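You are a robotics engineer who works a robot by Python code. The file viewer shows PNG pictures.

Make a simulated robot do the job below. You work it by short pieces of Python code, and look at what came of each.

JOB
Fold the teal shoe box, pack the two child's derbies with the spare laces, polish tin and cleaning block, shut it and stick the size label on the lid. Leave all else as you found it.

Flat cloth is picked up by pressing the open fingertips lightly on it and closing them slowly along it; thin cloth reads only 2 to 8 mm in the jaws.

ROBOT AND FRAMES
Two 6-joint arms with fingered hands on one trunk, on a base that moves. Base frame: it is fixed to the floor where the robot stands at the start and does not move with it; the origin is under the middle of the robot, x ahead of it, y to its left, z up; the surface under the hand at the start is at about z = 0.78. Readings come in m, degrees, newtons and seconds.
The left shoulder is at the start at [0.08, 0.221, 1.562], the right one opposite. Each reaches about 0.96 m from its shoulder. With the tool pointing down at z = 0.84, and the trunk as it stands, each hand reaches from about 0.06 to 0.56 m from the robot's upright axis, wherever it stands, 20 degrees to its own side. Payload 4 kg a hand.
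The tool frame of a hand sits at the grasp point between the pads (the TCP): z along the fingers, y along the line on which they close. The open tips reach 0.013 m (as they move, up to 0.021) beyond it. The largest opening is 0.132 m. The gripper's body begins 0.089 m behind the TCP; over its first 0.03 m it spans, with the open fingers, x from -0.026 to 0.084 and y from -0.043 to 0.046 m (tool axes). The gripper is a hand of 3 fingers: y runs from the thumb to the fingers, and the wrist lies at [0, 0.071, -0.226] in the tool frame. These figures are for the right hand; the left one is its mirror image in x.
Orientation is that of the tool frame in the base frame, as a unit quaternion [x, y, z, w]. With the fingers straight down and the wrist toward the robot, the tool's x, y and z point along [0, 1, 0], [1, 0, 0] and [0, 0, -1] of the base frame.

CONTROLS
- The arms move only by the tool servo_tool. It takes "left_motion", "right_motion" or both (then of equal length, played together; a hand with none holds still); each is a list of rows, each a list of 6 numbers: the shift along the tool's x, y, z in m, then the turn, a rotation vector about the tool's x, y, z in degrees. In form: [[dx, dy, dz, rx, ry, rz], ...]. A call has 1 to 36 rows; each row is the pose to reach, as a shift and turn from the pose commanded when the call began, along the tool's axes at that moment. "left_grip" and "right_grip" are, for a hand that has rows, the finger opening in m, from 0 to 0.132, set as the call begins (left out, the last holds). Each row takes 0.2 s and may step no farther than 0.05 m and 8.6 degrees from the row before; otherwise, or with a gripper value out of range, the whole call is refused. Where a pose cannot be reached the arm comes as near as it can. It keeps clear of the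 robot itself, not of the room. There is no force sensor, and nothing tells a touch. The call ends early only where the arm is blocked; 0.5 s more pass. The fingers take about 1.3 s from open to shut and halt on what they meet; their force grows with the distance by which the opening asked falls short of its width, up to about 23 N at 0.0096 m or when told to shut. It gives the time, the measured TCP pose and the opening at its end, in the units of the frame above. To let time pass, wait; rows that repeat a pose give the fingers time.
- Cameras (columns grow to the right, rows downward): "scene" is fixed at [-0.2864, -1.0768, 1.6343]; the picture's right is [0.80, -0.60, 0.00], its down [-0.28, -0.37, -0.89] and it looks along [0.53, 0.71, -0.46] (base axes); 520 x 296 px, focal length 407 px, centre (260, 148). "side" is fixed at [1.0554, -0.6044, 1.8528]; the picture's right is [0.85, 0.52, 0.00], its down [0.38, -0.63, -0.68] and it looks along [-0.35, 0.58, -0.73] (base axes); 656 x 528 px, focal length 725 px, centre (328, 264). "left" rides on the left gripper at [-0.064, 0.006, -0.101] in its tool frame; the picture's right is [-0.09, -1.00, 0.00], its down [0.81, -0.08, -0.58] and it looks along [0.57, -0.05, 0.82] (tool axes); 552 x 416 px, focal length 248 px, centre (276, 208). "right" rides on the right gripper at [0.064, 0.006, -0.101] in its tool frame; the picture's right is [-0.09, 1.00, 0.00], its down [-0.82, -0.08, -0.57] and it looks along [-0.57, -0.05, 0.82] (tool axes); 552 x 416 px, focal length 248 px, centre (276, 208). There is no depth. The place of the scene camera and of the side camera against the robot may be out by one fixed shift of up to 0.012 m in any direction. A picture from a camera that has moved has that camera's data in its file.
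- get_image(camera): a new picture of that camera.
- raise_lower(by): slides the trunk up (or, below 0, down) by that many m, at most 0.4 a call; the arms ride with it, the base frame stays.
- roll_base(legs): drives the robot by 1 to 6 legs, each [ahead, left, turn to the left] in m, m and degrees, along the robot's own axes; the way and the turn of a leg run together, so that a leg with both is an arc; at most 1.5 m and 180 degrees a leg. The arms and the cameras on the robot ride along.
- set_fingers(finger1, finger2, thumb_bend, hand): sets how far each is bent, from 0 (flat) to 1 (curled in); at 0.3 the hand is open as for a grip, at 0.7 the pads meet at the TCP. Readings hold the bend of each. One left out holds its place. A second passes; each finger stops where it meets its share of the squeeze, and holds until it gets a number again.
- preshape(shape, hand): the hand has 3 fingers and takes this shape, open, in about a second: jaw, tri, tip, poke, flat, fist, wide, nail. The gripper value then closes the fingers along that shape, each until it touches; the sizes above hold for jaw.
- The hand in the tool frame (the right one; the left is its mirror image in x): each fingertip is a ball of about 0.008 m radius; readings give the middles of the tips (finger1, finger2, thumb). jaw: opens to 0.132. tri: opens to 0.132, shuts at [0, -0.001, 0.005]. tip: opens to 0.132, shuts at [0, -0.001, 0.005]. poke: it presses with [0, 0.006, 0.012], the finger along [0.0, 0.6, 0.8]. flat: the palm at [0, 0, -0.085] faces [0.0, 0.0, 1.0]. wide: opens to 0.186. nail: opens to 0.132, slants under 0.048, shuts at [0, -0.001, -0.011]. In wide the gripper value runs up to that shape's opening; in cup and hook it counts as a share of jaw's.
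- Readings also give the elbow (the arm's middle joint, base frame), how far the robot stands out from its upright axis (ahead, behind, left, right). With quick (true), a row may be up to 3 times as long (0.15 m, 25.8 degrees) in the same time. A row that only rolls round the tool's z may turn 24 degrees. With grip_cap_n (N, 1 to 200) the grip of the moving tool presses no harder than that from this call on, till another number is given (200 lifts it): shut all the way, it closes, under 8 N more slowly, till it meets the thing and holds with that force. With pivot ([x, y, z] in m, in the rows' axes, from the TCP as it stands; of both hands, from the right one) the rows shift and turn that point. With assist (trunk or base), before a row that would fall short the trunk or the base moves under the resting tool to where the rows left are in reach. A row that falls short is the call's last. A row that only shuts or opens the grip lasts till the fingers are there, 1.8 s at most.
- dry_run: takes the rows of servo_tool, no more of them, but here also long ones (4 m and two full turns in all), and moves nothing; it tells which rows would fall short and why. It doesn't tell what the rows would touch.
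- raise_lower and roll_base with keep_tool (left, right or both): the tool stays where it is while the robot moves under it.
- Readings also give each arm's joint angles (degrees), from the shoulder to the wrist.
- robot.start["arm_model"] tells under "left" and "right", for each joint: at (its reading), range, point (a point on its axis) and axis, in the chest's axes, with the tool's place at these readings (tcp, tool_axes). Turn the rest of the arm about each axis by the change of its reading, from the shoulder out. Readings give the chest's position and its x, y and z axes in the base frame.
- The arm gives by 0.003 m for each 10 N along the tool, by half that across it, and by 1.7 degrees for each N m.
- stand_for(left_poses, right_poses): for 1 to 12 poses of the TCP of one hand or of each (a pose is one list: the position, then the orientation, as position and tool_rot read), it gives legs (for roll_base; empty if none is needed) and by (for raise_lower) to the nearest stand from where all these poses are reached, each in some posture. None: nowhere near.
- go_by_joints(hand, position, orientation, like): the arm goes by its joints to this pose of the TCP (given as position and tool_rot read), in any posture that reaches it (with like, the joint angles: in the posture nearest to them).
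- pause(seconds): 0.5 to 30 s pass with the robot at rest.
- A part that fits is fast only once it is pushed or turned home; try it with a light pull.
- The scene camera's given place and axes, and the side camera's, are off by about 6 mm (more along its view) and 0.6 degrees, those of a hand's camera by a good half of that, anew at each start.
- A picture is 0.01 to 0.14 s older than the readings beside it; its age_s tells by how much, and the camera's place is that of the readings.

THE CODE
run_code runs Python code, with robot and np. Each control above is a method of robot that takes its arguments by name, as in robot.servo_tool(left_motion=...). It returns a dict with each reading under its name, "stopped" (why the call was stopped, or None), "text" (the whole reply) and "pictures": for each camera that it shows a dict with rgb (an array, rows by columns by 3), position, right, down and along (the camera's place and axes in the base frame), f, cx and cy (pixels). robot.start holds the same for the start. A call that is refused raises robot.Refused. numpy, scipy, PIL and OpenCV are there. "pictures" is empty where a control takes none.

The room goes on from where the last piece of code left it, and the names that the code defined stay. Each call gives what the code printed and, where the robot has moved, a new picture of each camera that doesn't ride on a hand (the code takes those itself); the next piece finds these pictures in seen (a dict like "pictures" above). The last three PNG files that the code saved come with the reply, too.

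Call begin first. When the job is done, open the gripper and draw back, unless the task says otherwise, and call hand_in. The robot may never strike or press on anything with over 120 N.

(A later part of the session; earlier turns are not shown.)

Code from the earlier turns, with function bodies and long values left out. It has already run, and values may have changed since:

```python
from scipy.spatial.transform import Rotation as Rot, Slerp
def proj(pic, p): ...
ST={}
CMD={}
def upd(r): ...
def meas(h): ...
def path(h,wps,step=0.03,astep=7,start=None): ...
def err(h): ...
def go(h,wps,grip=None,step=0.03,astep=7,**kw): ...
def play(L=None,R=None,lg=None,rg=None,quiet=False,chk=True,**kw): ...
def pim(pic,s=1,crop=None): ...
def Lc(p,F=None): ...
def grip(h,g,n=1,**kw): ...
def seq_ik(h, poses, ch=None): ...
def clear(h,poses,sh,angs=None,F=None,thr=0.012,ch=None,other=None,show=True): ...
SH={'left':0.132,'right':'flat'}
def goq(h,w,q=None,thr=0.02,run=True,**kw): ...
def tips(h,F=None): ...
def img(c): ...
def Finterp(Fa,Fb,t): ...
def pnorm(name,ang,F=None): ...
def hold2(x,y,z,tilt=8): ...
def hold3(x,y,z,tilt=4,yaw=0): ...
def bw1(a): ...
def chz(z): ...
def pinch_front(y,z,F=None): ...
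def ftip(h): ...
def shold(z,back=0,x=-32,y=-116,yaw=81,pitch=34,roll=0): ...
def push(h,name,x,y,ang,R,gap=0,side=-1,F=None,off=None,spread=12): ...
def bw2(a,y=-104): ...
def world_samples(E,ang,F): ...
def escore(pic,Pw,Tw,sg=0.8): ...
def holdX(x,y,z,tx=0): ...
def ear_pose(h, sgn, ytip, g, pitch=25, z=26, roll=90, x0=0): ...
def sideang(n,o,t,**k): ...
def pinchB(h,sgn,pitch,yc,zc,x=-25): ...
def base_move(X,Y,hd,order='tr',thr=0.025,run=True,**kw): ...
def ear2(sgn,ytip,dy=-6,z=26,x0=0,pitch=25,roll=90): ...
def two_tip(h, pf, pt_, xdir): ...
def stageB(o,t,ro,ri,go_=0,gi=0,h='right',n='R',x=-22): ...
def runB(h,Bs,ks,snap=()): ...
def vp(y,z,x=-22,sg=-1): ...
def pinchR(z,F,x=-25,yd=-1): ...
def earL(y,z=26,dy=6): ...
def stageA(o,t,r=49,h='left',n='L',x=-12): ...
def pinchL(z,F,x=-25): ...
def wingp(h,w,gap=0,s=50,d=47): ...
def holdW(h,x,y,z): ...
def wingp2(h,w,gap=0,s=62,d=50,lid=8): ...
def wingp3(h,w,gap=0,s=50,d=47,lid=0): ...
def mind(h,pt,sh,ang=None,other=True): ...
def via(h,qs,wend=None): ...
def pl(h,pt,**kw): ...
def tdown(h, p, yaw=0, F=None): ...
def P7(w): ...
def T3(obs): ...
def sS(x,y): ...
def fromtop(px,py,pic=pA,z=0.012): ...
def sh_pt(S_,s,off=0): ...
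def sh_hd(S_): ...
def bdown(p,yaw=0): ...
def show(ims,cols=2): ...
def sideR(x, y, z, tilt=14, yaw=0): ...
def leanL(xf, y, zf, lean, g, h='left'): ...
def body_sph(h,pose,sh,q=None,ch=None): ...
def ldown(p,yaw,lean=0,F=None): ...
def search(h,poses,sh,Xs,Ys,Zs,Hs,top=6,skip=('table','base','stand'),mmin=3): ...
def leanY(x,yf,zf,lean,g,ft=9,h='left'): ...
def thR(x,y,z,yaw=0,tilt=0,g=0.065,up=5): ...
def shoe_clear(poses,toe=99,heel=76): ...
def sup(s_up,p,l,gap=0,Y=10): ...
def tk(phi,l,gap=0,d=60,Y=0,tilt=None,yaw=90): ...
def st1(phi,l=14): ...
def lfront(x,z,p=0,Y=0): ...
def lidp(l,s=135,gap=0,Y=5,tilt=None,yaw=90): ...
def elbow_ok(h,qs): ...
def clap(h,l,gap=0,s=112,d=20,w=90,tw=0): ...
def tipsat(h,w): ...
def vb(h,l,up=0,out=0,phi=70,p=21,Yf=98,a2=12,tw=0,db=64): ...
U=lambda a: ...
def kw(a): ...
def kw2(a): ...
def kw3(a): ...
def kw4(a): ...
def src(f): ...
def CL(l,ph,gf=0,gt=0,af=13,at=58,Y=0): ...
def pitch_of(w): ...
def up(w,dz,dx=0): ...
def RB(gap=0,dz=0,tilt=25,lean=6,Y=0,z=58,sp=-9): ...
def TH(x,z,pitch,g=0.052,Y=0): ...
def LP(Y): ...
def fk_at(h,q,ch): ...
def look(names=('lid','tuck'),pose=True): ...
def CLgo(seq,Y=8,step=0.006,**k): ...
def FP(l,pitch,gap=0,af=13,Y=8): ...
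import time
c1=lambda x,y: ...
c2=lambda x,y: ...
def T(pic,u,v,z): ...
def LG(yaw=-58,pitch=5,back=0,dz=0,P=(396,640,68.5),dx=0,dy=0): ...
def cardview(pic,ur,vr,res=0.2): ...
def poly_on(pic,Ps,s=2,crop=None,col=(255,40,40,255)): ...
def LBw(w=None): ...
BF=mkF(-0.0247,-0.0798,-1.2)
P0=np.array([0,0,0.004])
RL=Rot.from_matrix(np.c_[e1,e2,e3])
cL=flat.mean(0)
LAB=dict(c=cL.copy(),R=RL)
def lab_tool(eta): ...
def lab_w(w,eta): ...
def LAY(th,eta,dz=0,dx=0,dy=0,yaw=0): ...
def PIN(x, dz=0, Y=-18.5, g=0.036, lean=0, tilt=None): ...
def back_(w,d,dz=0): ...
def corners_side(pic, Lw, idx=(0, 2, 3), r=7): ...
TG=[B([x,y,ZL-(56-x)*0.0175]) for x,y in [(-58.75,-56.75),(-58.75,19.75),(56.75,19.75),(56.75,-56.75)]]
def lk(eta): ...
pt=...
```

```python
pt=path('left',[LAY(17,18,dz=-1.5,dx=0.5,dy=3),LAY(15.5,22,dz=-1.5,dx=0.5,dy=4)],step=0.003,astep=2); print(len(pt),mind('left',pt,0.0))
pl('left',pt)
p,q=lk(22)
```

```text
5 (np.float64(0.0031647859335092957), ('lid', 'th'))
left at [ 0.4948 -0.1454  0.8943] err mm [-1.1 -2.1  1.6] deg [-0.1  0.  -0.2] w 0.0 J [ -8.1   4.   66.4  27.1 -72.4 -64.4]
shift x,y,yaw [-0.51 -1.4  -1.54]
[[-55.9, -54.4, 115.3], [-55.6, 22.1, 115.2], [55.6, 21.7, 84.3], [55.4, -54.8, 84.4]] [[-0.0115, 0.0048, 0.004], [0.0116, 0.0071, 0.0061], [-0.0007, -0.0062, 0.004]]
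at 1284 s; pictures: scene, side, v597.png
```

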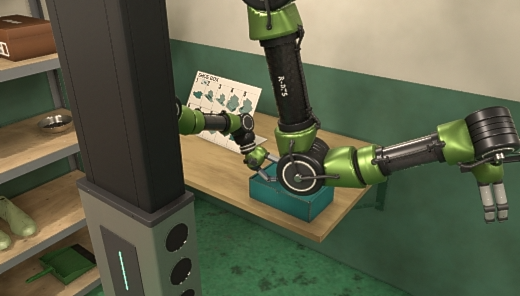

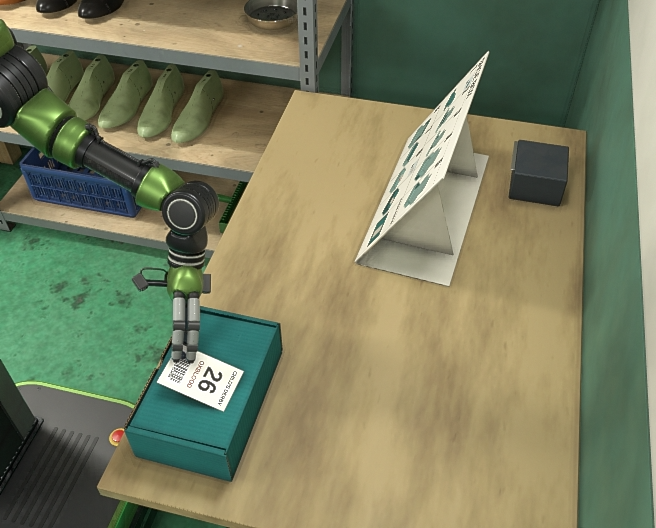

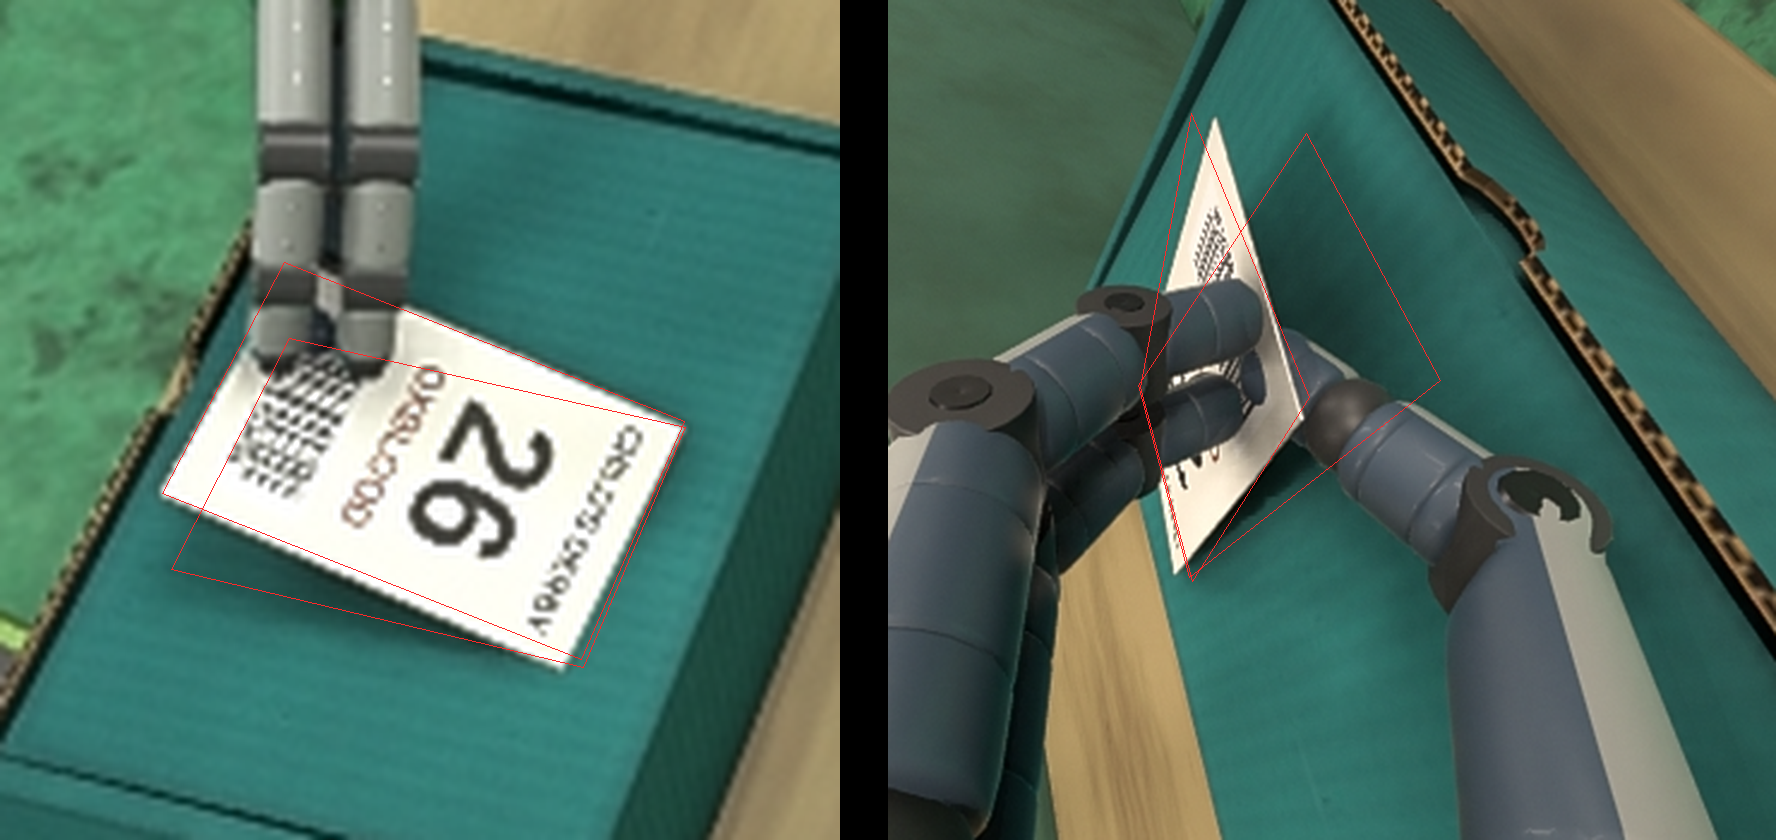

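```python
from scipy.optimize import least_squares
def fitlab(obs,w0):
    c0_=np.mean(w0,0)
    def P(x): return c0_+x[:3]/1000+Rot.from_rotvec(np.radians(x[3:])).apply(np.asarray(w0)-c0_)
    def res(x): 
        Q=P(x); return np.concatenate([proj(pc_,Q[i])-[u,v] for pc_,i,u,v in obs])
    r=least_squares(res,np.zeros(6)); Q=P(r.x); L=Lc(Q,BF)*1000
    print('res',np.abs(r.fun).max().round(1),L.round(1).tolist(),'yaw',np.degrees(np.arctan2(*(L[2]-L[1]+L[3]-L[0])[[1,0]])).round(1)); return Q
cs=lambda x,y:(130+x/6,300+y/6); cl_=lambda x,y:(130+(x-888)/2.4,40+y/2.4)
Q=fitlab([(p,0)+cs(161,497),(p,3)+cs(565,673),(p,2)+cs(686,420),(q,0)+cl_(1215,117),(q,2)+cl_(1174,574),(q,1)+cl_(1305,420)],lab_w(meas('left'),22))
print(tips('left').round(1))
```

```text
res 1.3 [[-58.6, -51.5, 111.2], [-52.7, 24.7, 115.4], [59.3, 17.5, 88.3], [53.4, -58.6, 84.2]] yaw -3.7
[[-46.8  -4.5 117.4]
 [-24.9   2.3 112.7]
 [-41.6   3.7 105.3]]
at 1284 s; pictures: none, as the robot has not moved
```

```python
def rot_about(w,pt,Rm): return (pt+Rm.apply(w[0]-pt),Rm*w[1])
w=CMD['left']; pin_=meas('left')[0]+meas('left')[1].apply(P0)
ax=pin_-Q[3]; ax/=np.linalg.norm(ax)
Rr=Rot.from_rotvec(ax*np.radians(3.2))
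if (Rr.apply(Q[2]-Q[3])-(Q[2]-Q[3]))[2]>0: Rr=Rr.inv()
Rm=Rot.from_euler('z',3.7,degrees=True)*Rr
w2=rot_about(w,Q[3],Rm); w2=(w2[0]+BF['R'].apply([0.001,0.001,0]),w2[1])
Qp=Q[3]+Rm.apply(Q-Q[3]); print((Lc(Qp,BF)*1000).round(1).tolist())
pt=path('left',[w2],step=0.002,astep=1); print(len(pt),mind('left',pt,0.0)); pl('left',pt)
p=img('side'); q=img('left')
show([poly_on(p,[Qp,TG],6,(130,300,270,440)),poly_on(q,[Qp,TG],2.4,(130,40,500,390))],2)
```

```text
[[-58.1, -58.8, 114.2], [-58.1, 17.7, 114.8], [53.5, 17.9, 84.7], [53.4, -58.6, 84.2]]
6 (np.float64(0.0024098815588139474), ('lid', 'th'))
left at [ 0.4936 -0.1507  0.8938] err mm [-0.7 -1.7  1.3] deg [ 0.   0.3 -0. ] w 0.0 J [ -8.6   2.8  66.7  30.1 -71.1 -60.5]
at 1286 s; pictures: scene, side, v598.png
```

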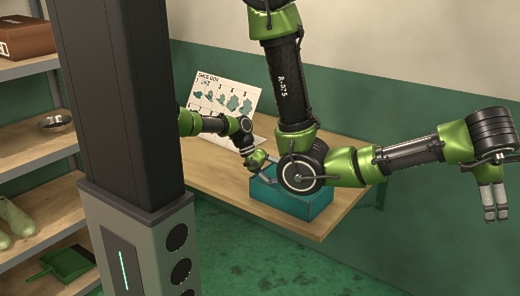

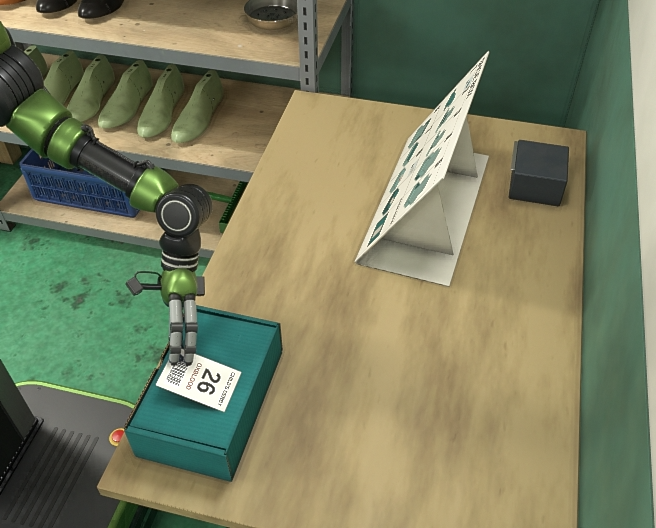

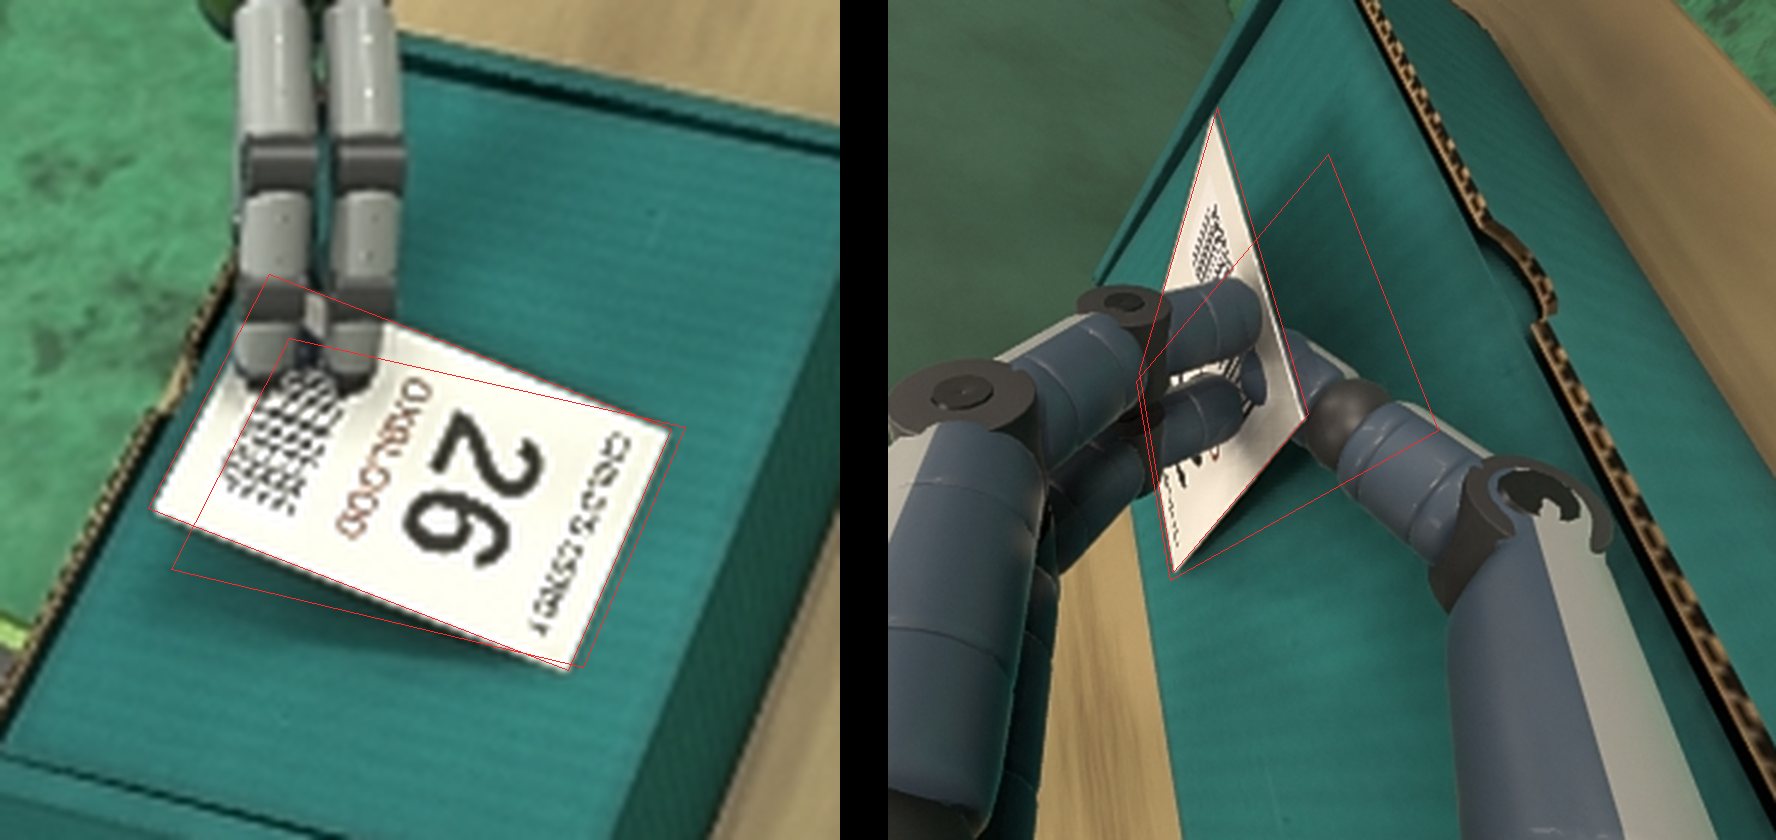

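```python
w=CMD['left']; d=BF['R'].apply([0.0033,0.0012,0]); go('left',[(w[0]+d,w[1])],step=0.001)
Qp=Qp+d
p=img('side'); q=img('left'); print('shift',corners_side(p,Qp).round(2))
show([poly_on(p,[Qp,TG],6,(130,300,270,440)),poly_on(q,[Qp,TG],2.4,(130,40,500,390))],2)
wA=PIN(60,110)
ptR=goq('right',wA,run=False); print(len(ptR),mind('right',ptR,0.036))
p2=path('right',[PIN(49,15),PIN(49,2)],start=wA,step=0.015); clear('right',p2,0.036,other=(CMD['left'],0.0),thr=0.012)
```

```text
left at [ 0.4945 -0.149   0.8935] err mm [-2.6 -2.1  1. ] deg [ 0.   0.3 -0. ] w 0.0 J [ -8.4   3.1  66.2  30.1 -71.  -60.8]
shift [-1.04 -1.48 -0.35]
right near: 
[  72.    5.  112.   48. -100.   92.] [-14.  25.  64.  39. -88.  92.] 24
24 (0.1, None)
right near: lid-f1tip 2@7, lid-f2tip 2@7, lid-thtip 3@7, back-f1tip 5@7, lid-f1 8@7, lid-f2 8@7, back-f1 9@7, lid-th 11@7
at 1287 s; pictures: scene, side, v599.png
```

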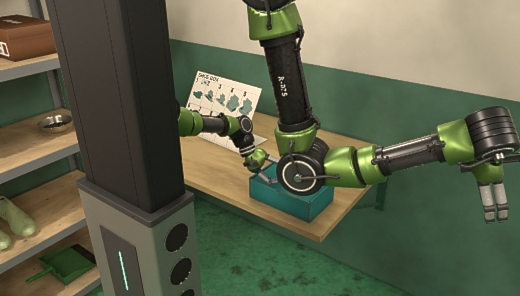

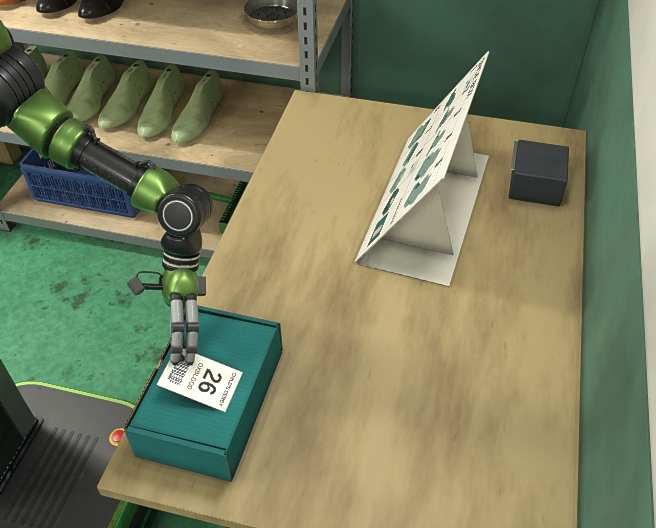

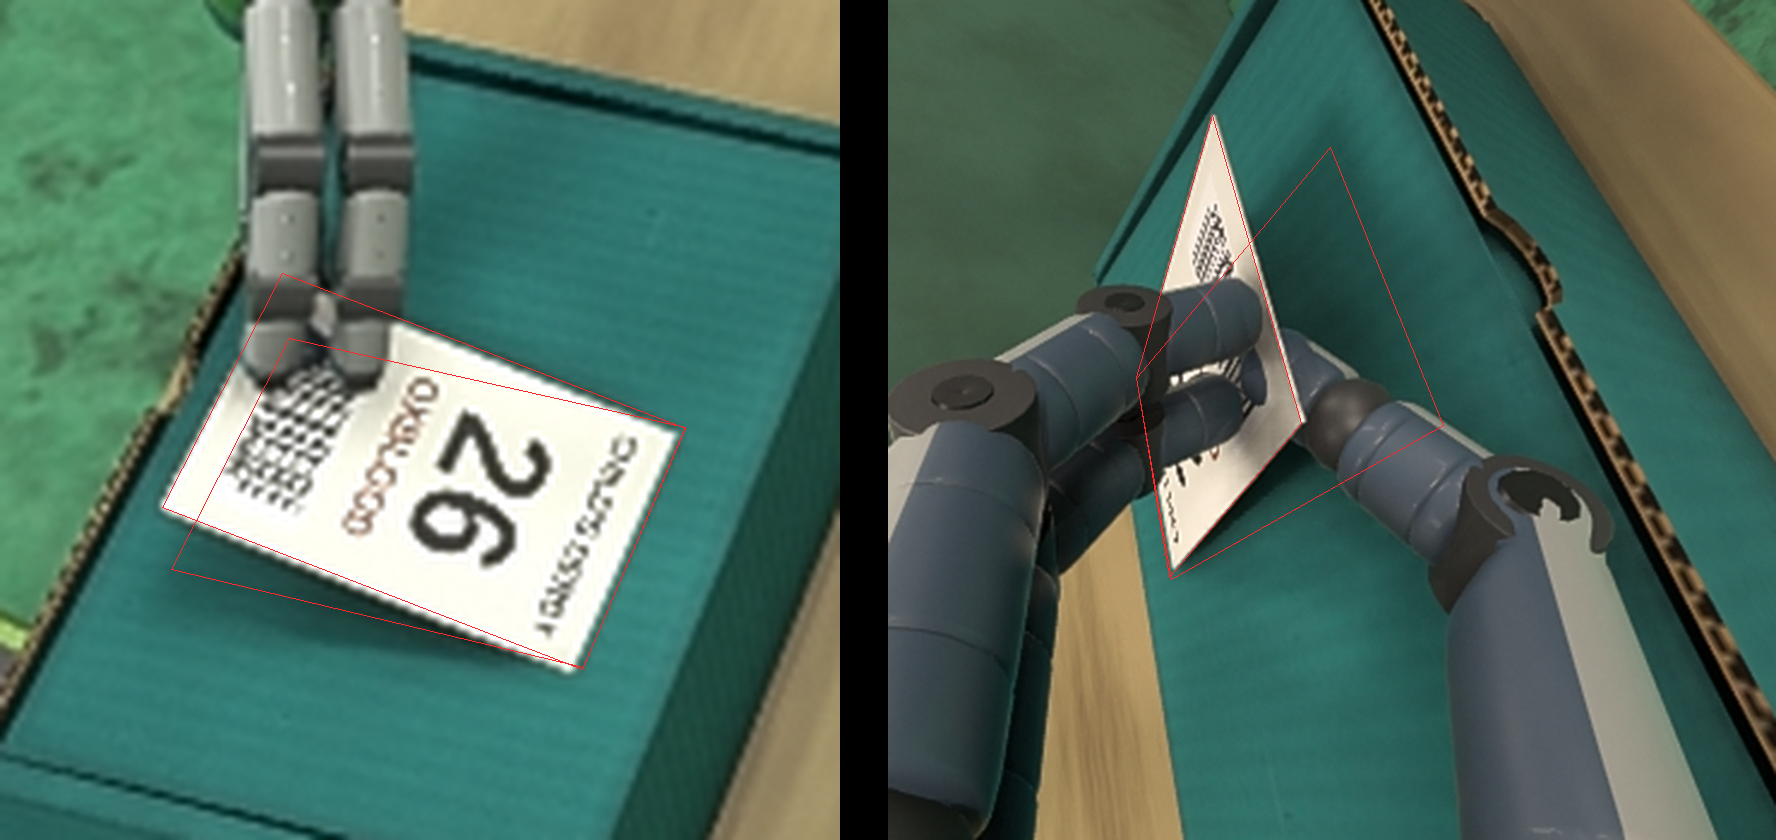

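```python
PK=dict(Y=-20,lean=-6)
wA=PIN(62,110,**PK)
ptR=goq('right',wA,run=False); p2=path('right',[PIN(50,20,**PK),PIN(49,6,**PK)],start=wA,step=0.012)
print(mind('right',ptR,0.036)); clear('right',p2,0.036,other=(CMD['left'],0.0),thr=0.005); print(seq_ik('right',p2)[0])
assert mind('right',ptR,0.036)[0]>0.03
pl('right',ptR[:14],chk=False,rg=0.036); SH['right']=0.036; pl('right',ptR[14:],chk=False); pl('right',p2)
print(tips('right').round(1),tips('left').round(1))
q=img('left'); r=img('right'); s=img('scene')
show([poly_on(q,[Qp],1.7),poly_on(r,[Qp],1.7)],2); show([pim(s,7,(230,120,360,230))],1)
```

```text
right near: 
[  72.    5.  112.   48. -100.   92.] [-15.  21.  70.  37. -85.  90.] 24
(0.1, None)
right near: 
31.498162805263576
right at [ 0.6951 -0.3936  1.0343] err mm [ 0.6 -1.8 -0.6] deg [ 0.2  0.  -0.2] w 0.0349 J [ 16.7  15.2  85.7  41.5 -90.8  90.5]
right at [ 0.6037 -0.139   0.991 ] err mm [-0.4  0.1  1.6] deg [-0.   0.2  0.2] w 0.0349 J [-14.6  20.4  72.   37.4 -85.8  90.1]
right at [ 0.5907 -0.1431  0.8852] err mm [-0.9 -0.4 -0.2] deg [-0.   0.2  0.2] w 0.0349 J [-15.   23.2  49.7  40.1 -70.2  78. ]
[[ 71.2 -41.  100.7]
 [ 48.1 -47.1  98.2]
 [ 47.2   7.3  97. ]] [[-45.2  -7.9 117.2]
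 [-24.    1.2 110.7]
 [-40.9   0.9 103.9]]
at 1297 s; pictures: scene, side, v600.png, v601.png
```

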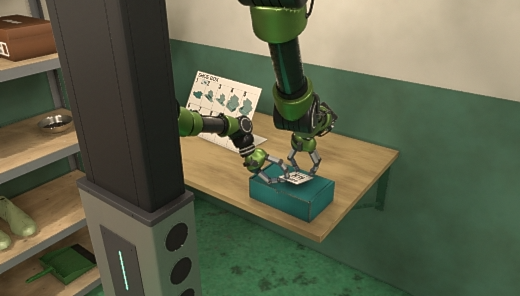

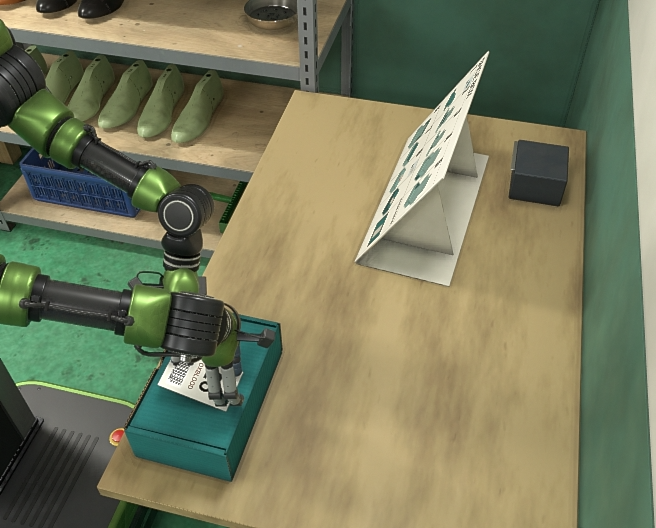

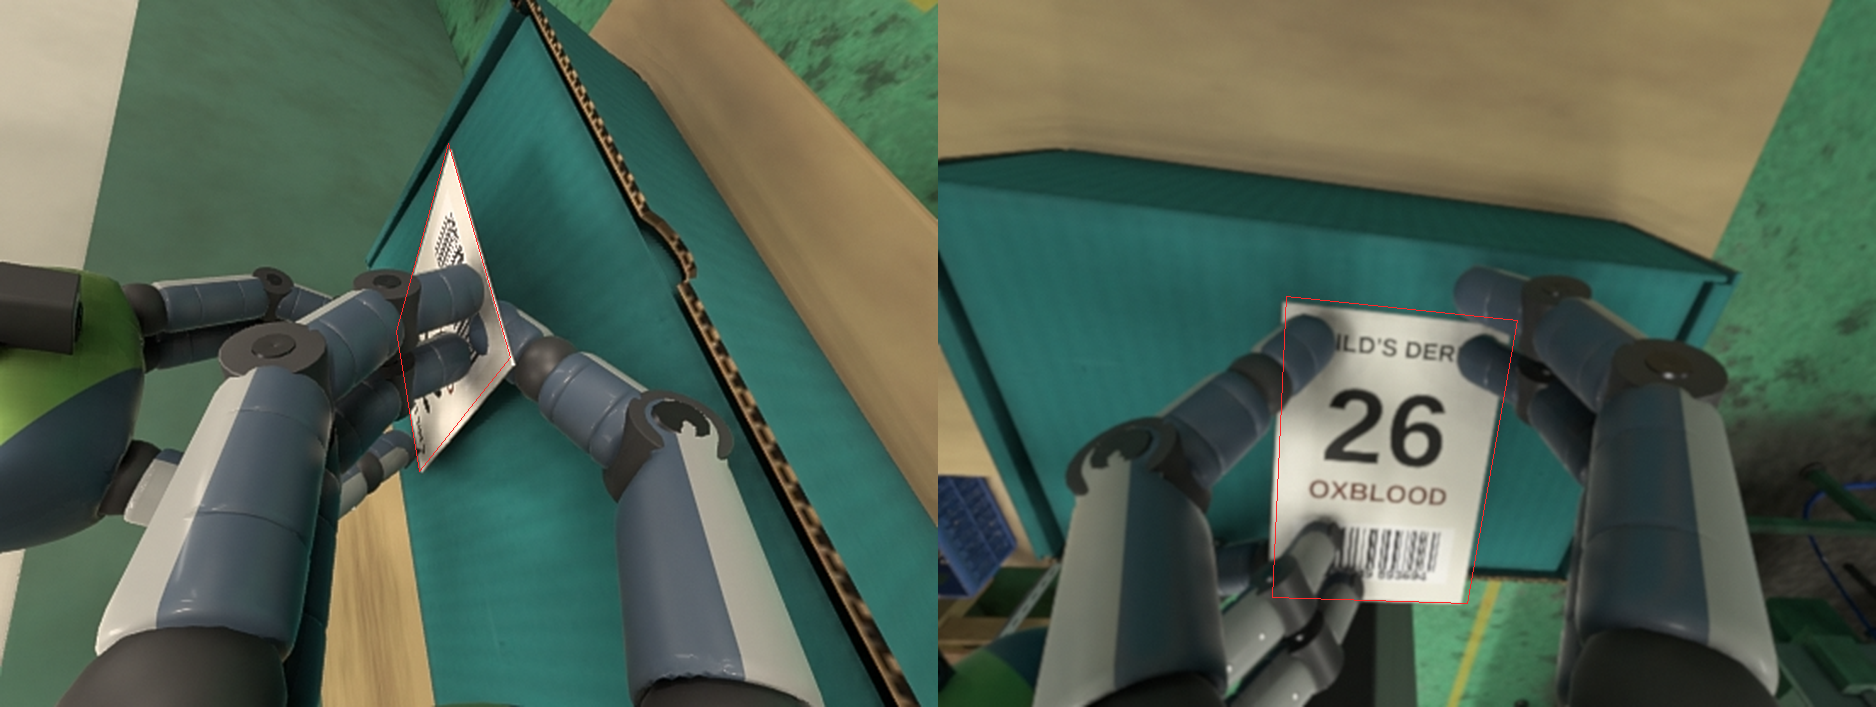

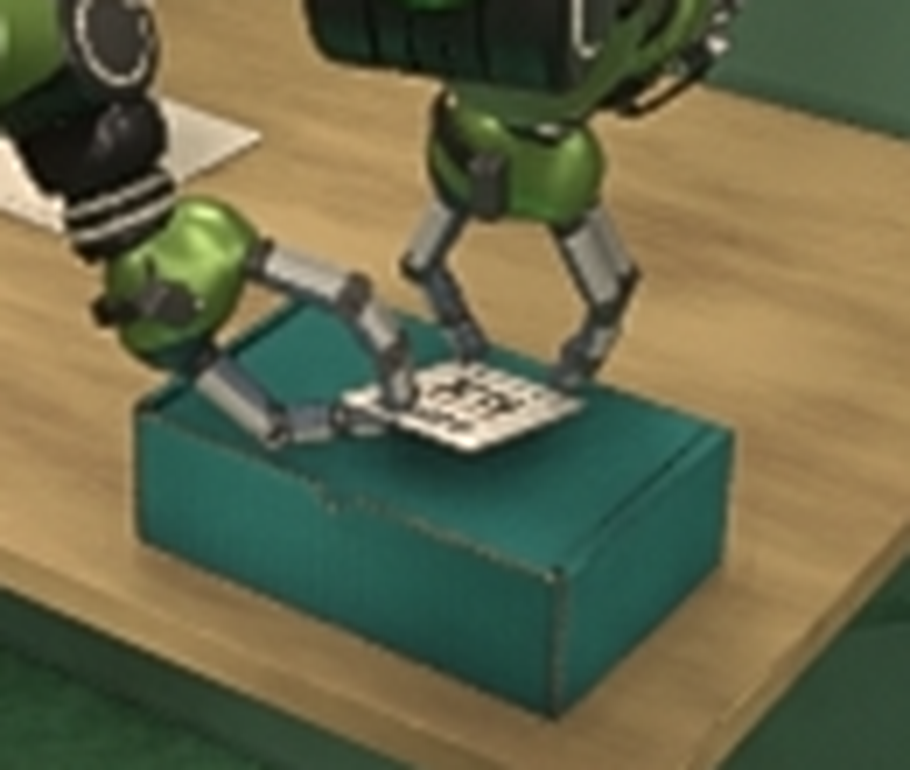

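```python
PK=dict(Y=-20,lean=-6,tilt=0)
go('right',[PIN(49.5,0.5,**PK)],step=0.0015); print(tips('right').round(1))
q0=img('left')
w=CMD['left']; wo=(w[0]+w[1].apply([0,0.005,0]),w[1])
play(L=path('left',[wo],step=0.002)+[wo],lg=0.009,chk=False); SH['left']=0.009
print(tips('left').round(1),tips('right').round(1))
q=img('left'); r=img('right'); s=img('scene')
show([poly_on(q,[Qp],1.7),poly_on(r,[Qp],1.7)],2); show([pim(s,7,(230,120,360,230)),pim(q0,1.7)],2)
```

```text
right at [ 0.5933 -0.1408  0.8829] err mm [1.2 1.8 3. ] deg [ 0.2  0.1 -0. ] w 0.0383 J [-14.3  23.7  48.   41.7 -69.6  76.1]
[[ 73.7 -38.3  98.2]
 [ 51.2 -45.5  95.2]
 [ 51.4   8.9  97.1]]
left at [ 0.4976 -0.1489  0.8978] err mm [-2.  -1.3  1. ] deg [0.  0.3 0.2] w 0.0085 J [ -8.6   3.1  67.   30.  -71.7 -60.2]
[[-40.8 -12.  125.8]
 [-20.6  -1.  120.4]
 [-42.9   1.3 102.5]] [[ 74.3 -40.3  97.3]
 [ 50.9 -45.   95.4]
 [ 52.3   2.9  95.3]]
at 1299 s; pictures: scene, side, v602.png, v603.png
```

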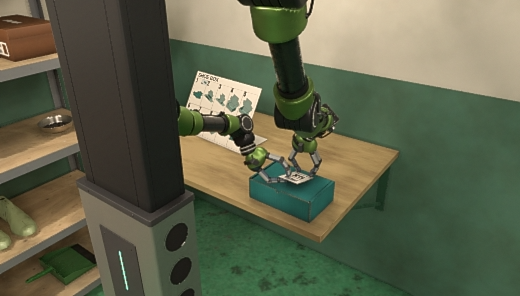

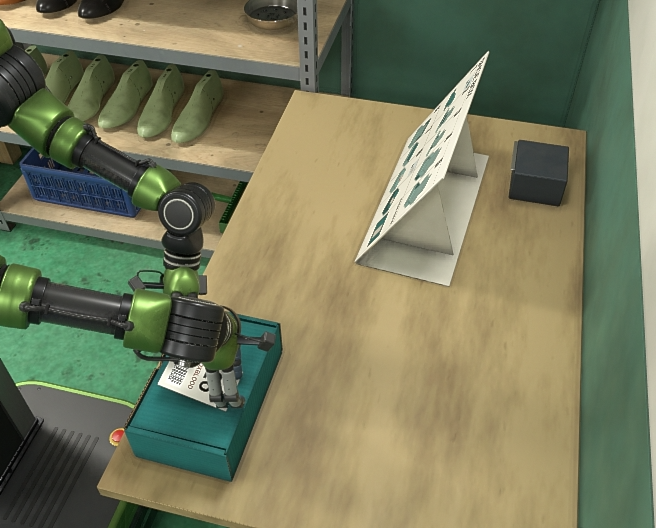

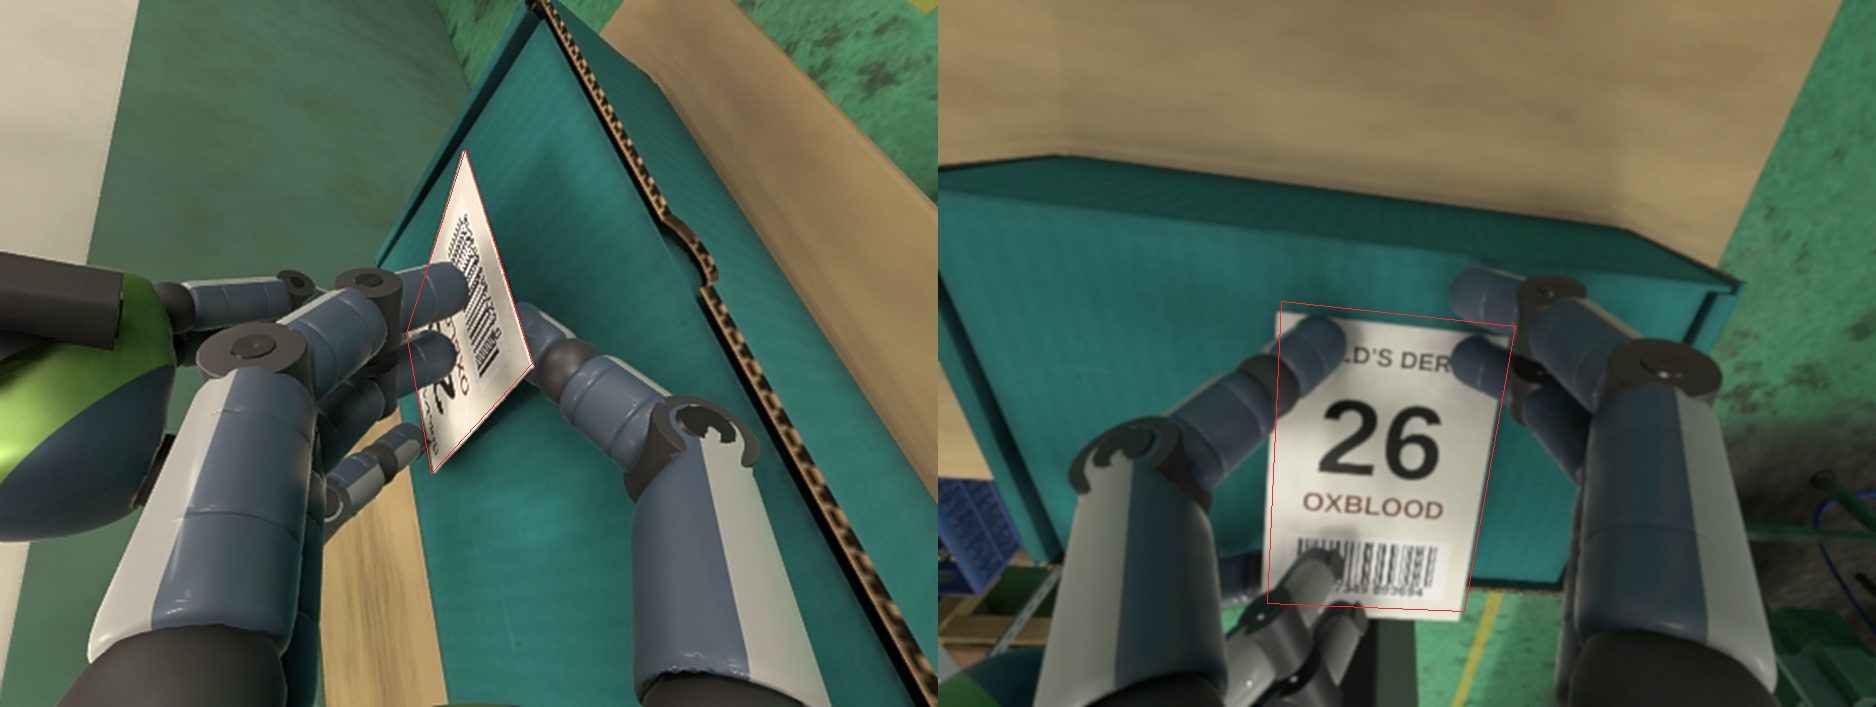

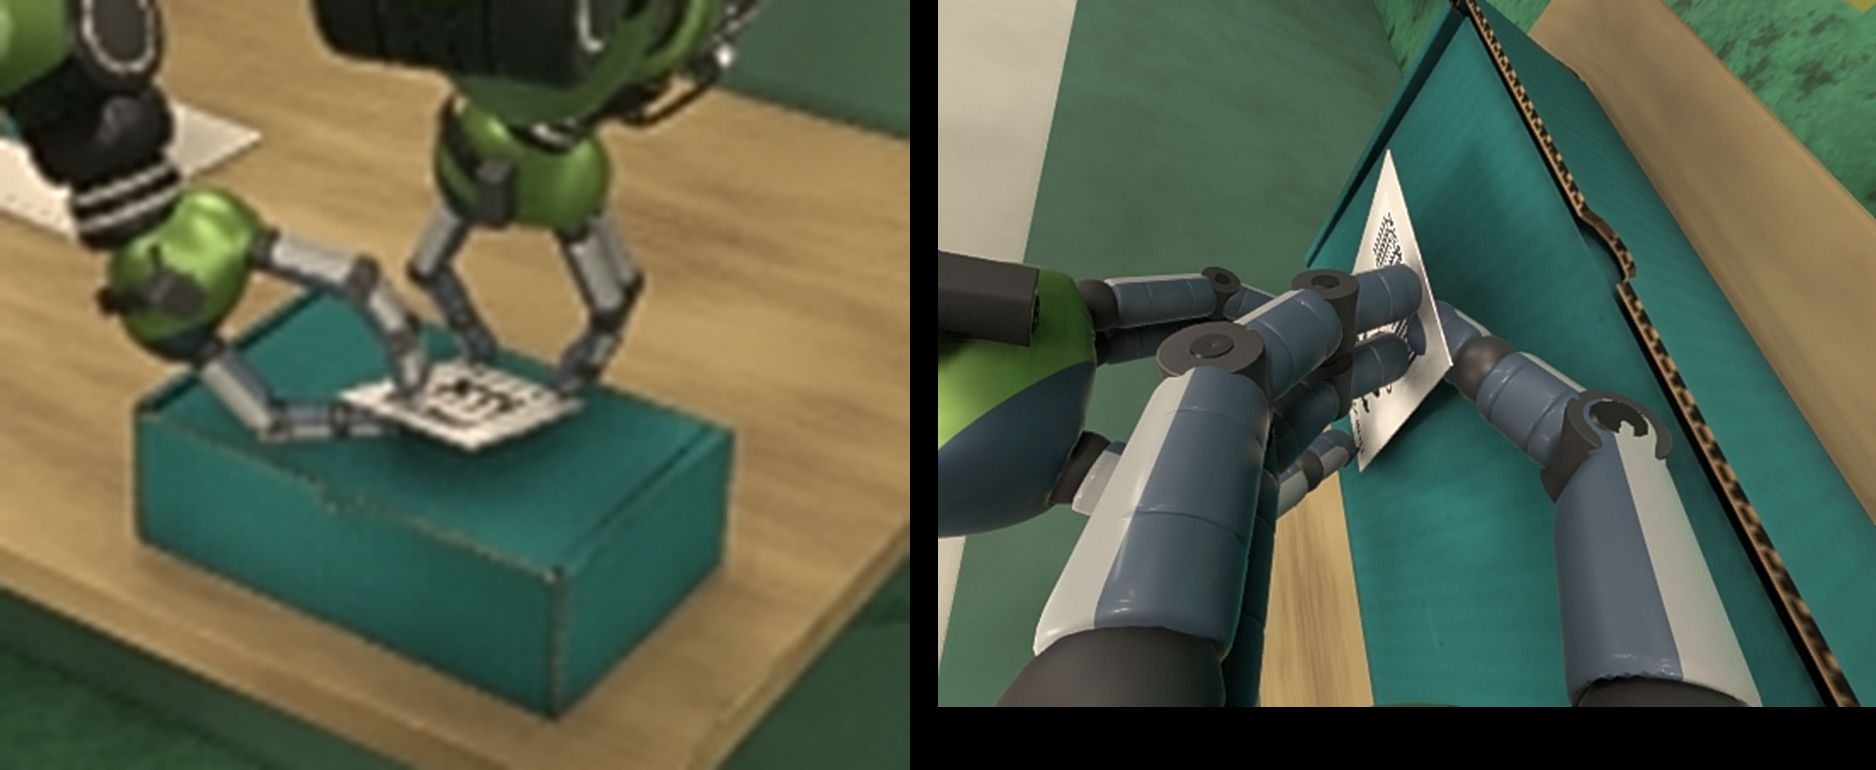

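```python
w=CMD['left']; d=BF['R'].apply([-0.62,0.78,0])
pt=path('left',[(w[0]+d*0.022+[0,0,-0.002],w[1])],step=0.003); print(mind('left',pt,0.009)); pl('left',pt)
q0=img('left'); r0=img('right')
pt=path('left',[(w[0]+d*0.05+[0,0,-0.002],w[1])],step=0.003); pl('left',pt)
print(tips('left').round(1),tips('right').round(1),err('right'))
q=img('left'); r=img('right')
show([poly_on(q0,[TG],1.6),poly_on(r0,[TG],1.6),poly_on(q,[TG],1.6),poly_on(r,[TG],1.6)],2)
```

```text
(np.float64(0.0006724888297643308), ('front', 'th'))
left at [ 0.4805 -0.1365  0.8949] err mm [-1.3 -1.7  0.1] deg [ 0.   0.4 -0.2] w 0.0073 J [ -6.1   0.9  69.1  29.8 -72.7 -62.5]
left at [ 0.4587 -0.1191  0.8962] err mm [-0.5 -0.6  1.4] deg [ 0.   0.3 -0. ] w 0.009 J [ -2.6  -2.1  72.6  29.4 -74.8 -65.2]
[[-70.3  27.5 125.6]
 [-49.9  38.2 118.8]
 [-71.3  40.3 100.7]] [[ 73.9 -42.1  96.9]
 [ 50.4 -47.2  95.6]
 [ 50.1   6.   95.3]] (array([ 0.0009, -0.0008,  0.0025]), array([ 0.0817, -0.062 ,  0.1266]))
at 1304 s; pictures: scene, side, v604.png
```

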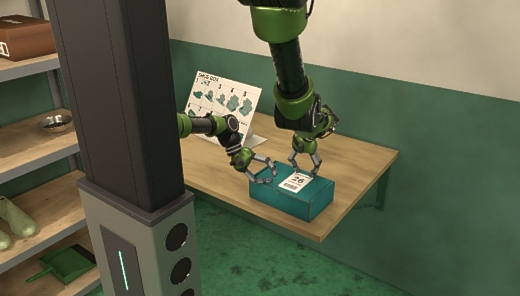

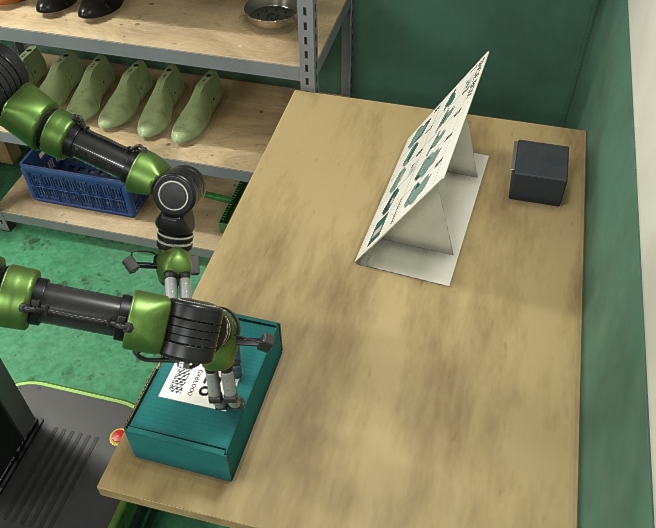

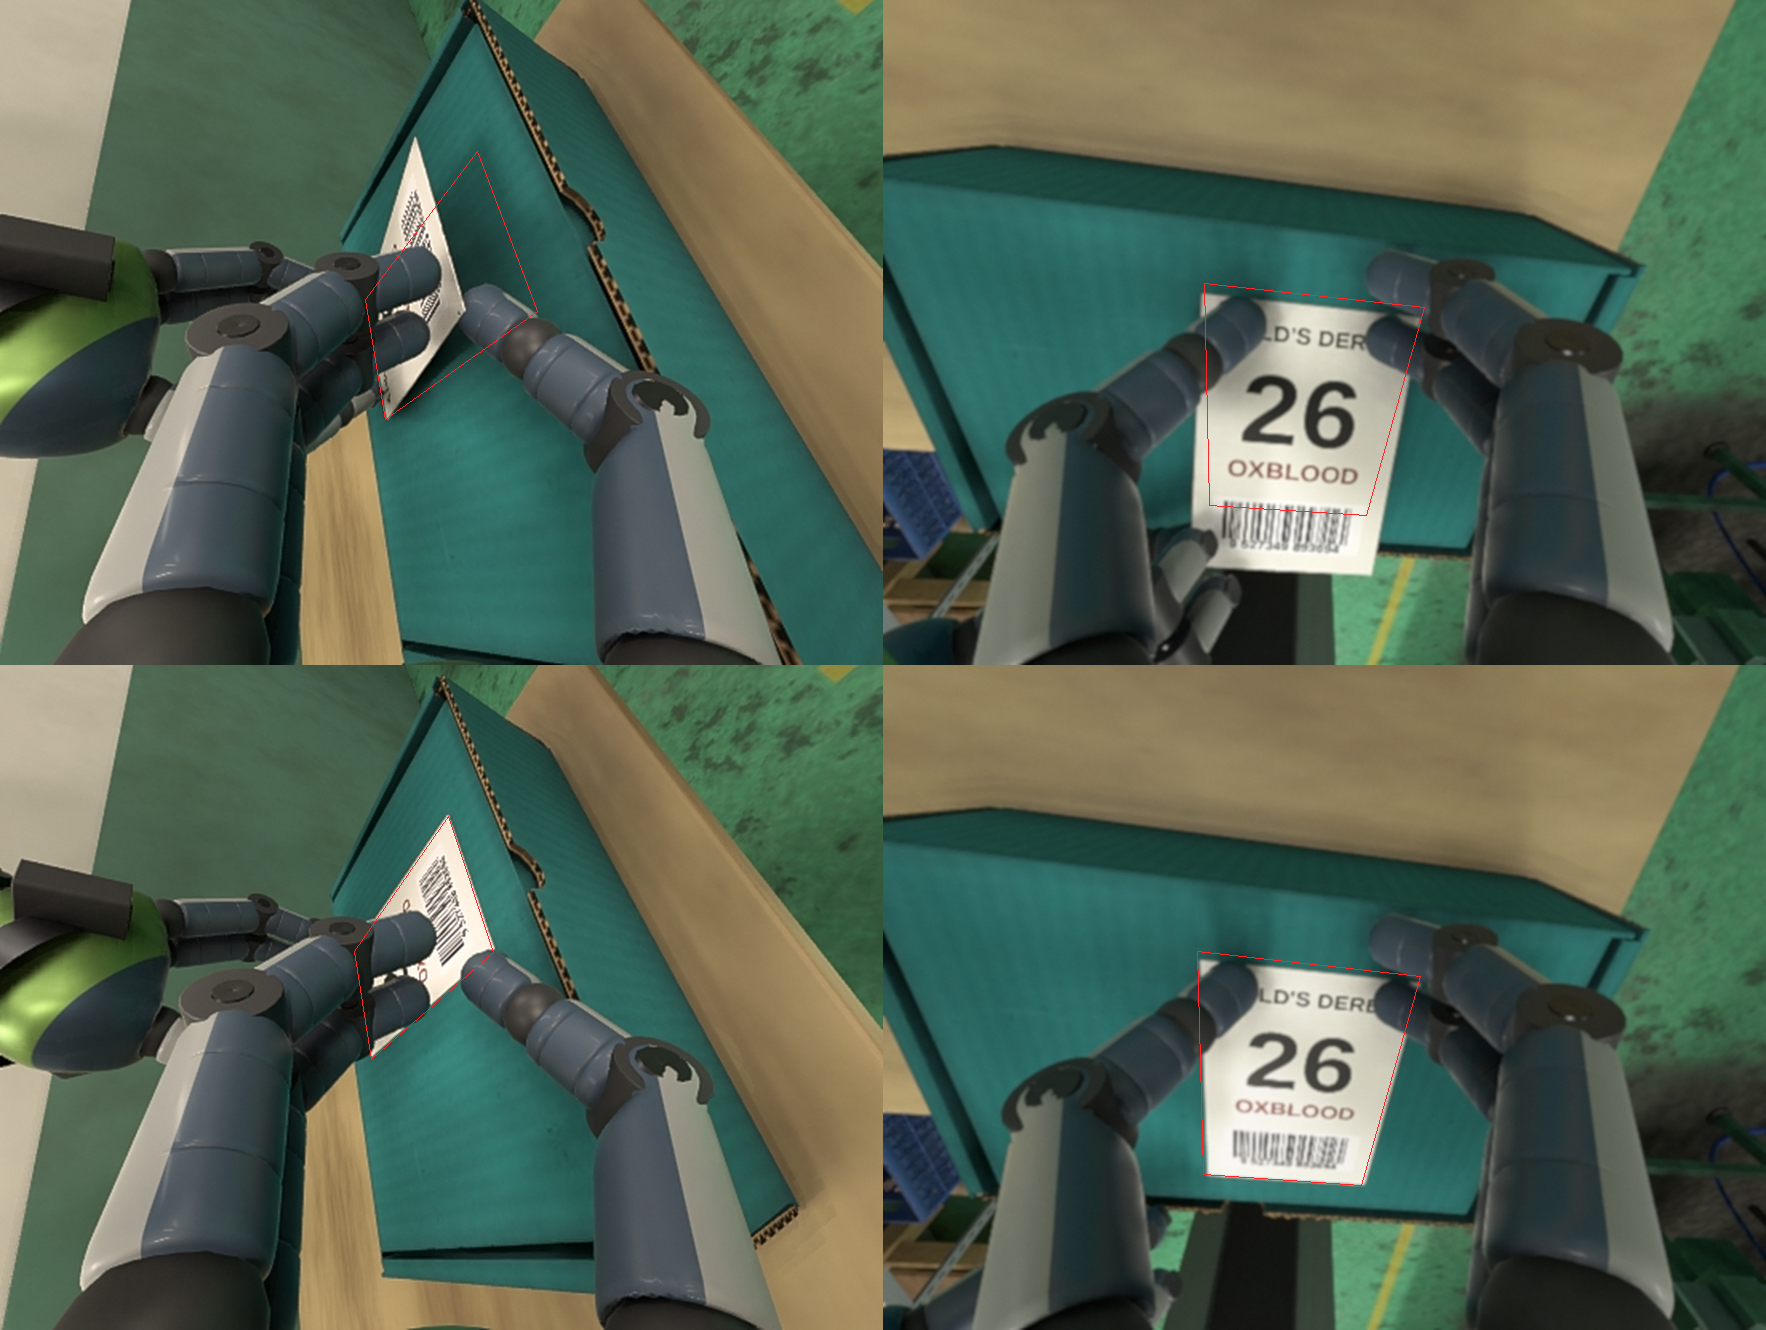

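```python
w=CMD['left']
pt=path('left',[(w[0]+BF['R'].apply([-0.02,0.03,0.02]),w[1]),(w[0]+BF['R'].apply([-0.06,0.11,0.05]),w[1])],step=0.015); print(mind('left',pt,0.009)); pl('left',pt)
for dz in (-0.5,-1.5):
    go('right',[PIN(49.5,dz,**PK)],step=0.001,quiet=True); grip('right',0.036,n=3)
    print(dz,(err('right')[0]*1000).round(1),tips('right').round(1).tolist(),ST['right_width'])
```

```text
(np.float64(0.014115779413546891), ('front', 'th'))
left at [ 0.3691 -0.0288  0.9477] err mm [-2.3  0.3  2.9] deg [-0.   0.3  0. ] w 0.009 J [ 19.6 -11.5  90.9  25.2 -92.5 -80.2]
-0.5 [-0.1 -0.2  2. ] [[73.0, -41.3, 95.4], [49.4, -46.3, 94.1], [48.9, 9.3, 94.5]] 0.0378
-1.5 [0.9 0.7 2.4] [[74.3, -40.7, 94.8], [49.9, -46.4, 92.4], [50.4, 7.9, 93.4]] 0.0379
at 1309 s; pictures: scene, side
```

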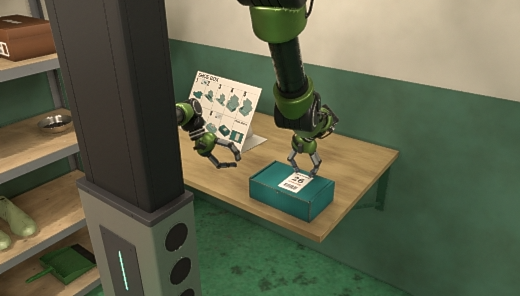

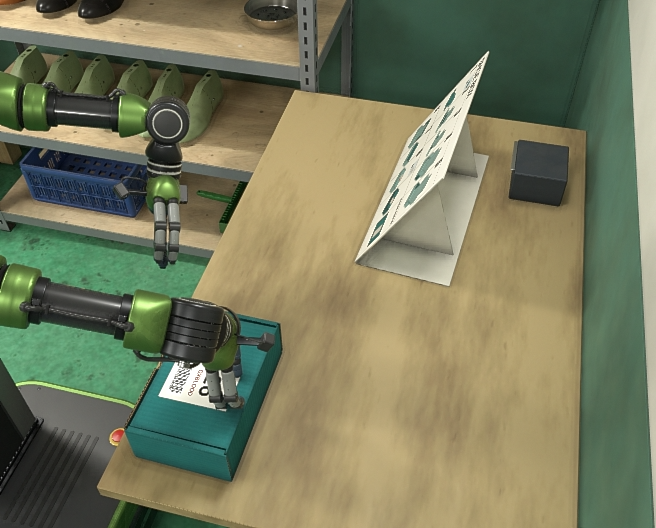

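```python
def press(x,z0,zmin,emax=4.6,hold=1.0,**k):
    dz=z0
    while True:
        go('right',[PIN(x,dz,**k)],step=0.003,quiet=True); pl('right',[CMD['right']]*2,quiet=True)
        e=err('right')[0][2]*1000; t=tips('right'); tc=Lc(CMD['right'][0]+CMD['right'][1].apply(NOM),BF)[:,2]*1000
        gap=(t[:,2]-tc).mean()
        print(f'x {x} dz {dz:.1f} err {e:.1f} tips z {t[:,2].round(1)} short {gap:.1f} w {ST["right_width"]}')
        if gap>=emax or dz<=zmin: break
        dz-=1.2
    upd(robot.pause(seconds=hold)); return dz
NOM=np.array([[0.012,0.0264,0.005],[-0.012,0.0264,0.005],[0,-0.0264,0.004]])
press(49.5,-2.7,-6.5,**PK)
r=img('right'); q=img('left'); show([poly_on(r,[TG],1.7),poly_on(q,[TG],1.7)],2)
```

```text
x 49.5 dz -2.7 err 4.0 tips z [95.2 92.7 93.8] short 3.7 w 0.0359
x 49.5 dz -3.9 err 5.1 tips z [95.1 92.6 93.7] short 4.8 w 0.0359
at 1312 s; pictures: scene, side, v605.png
```

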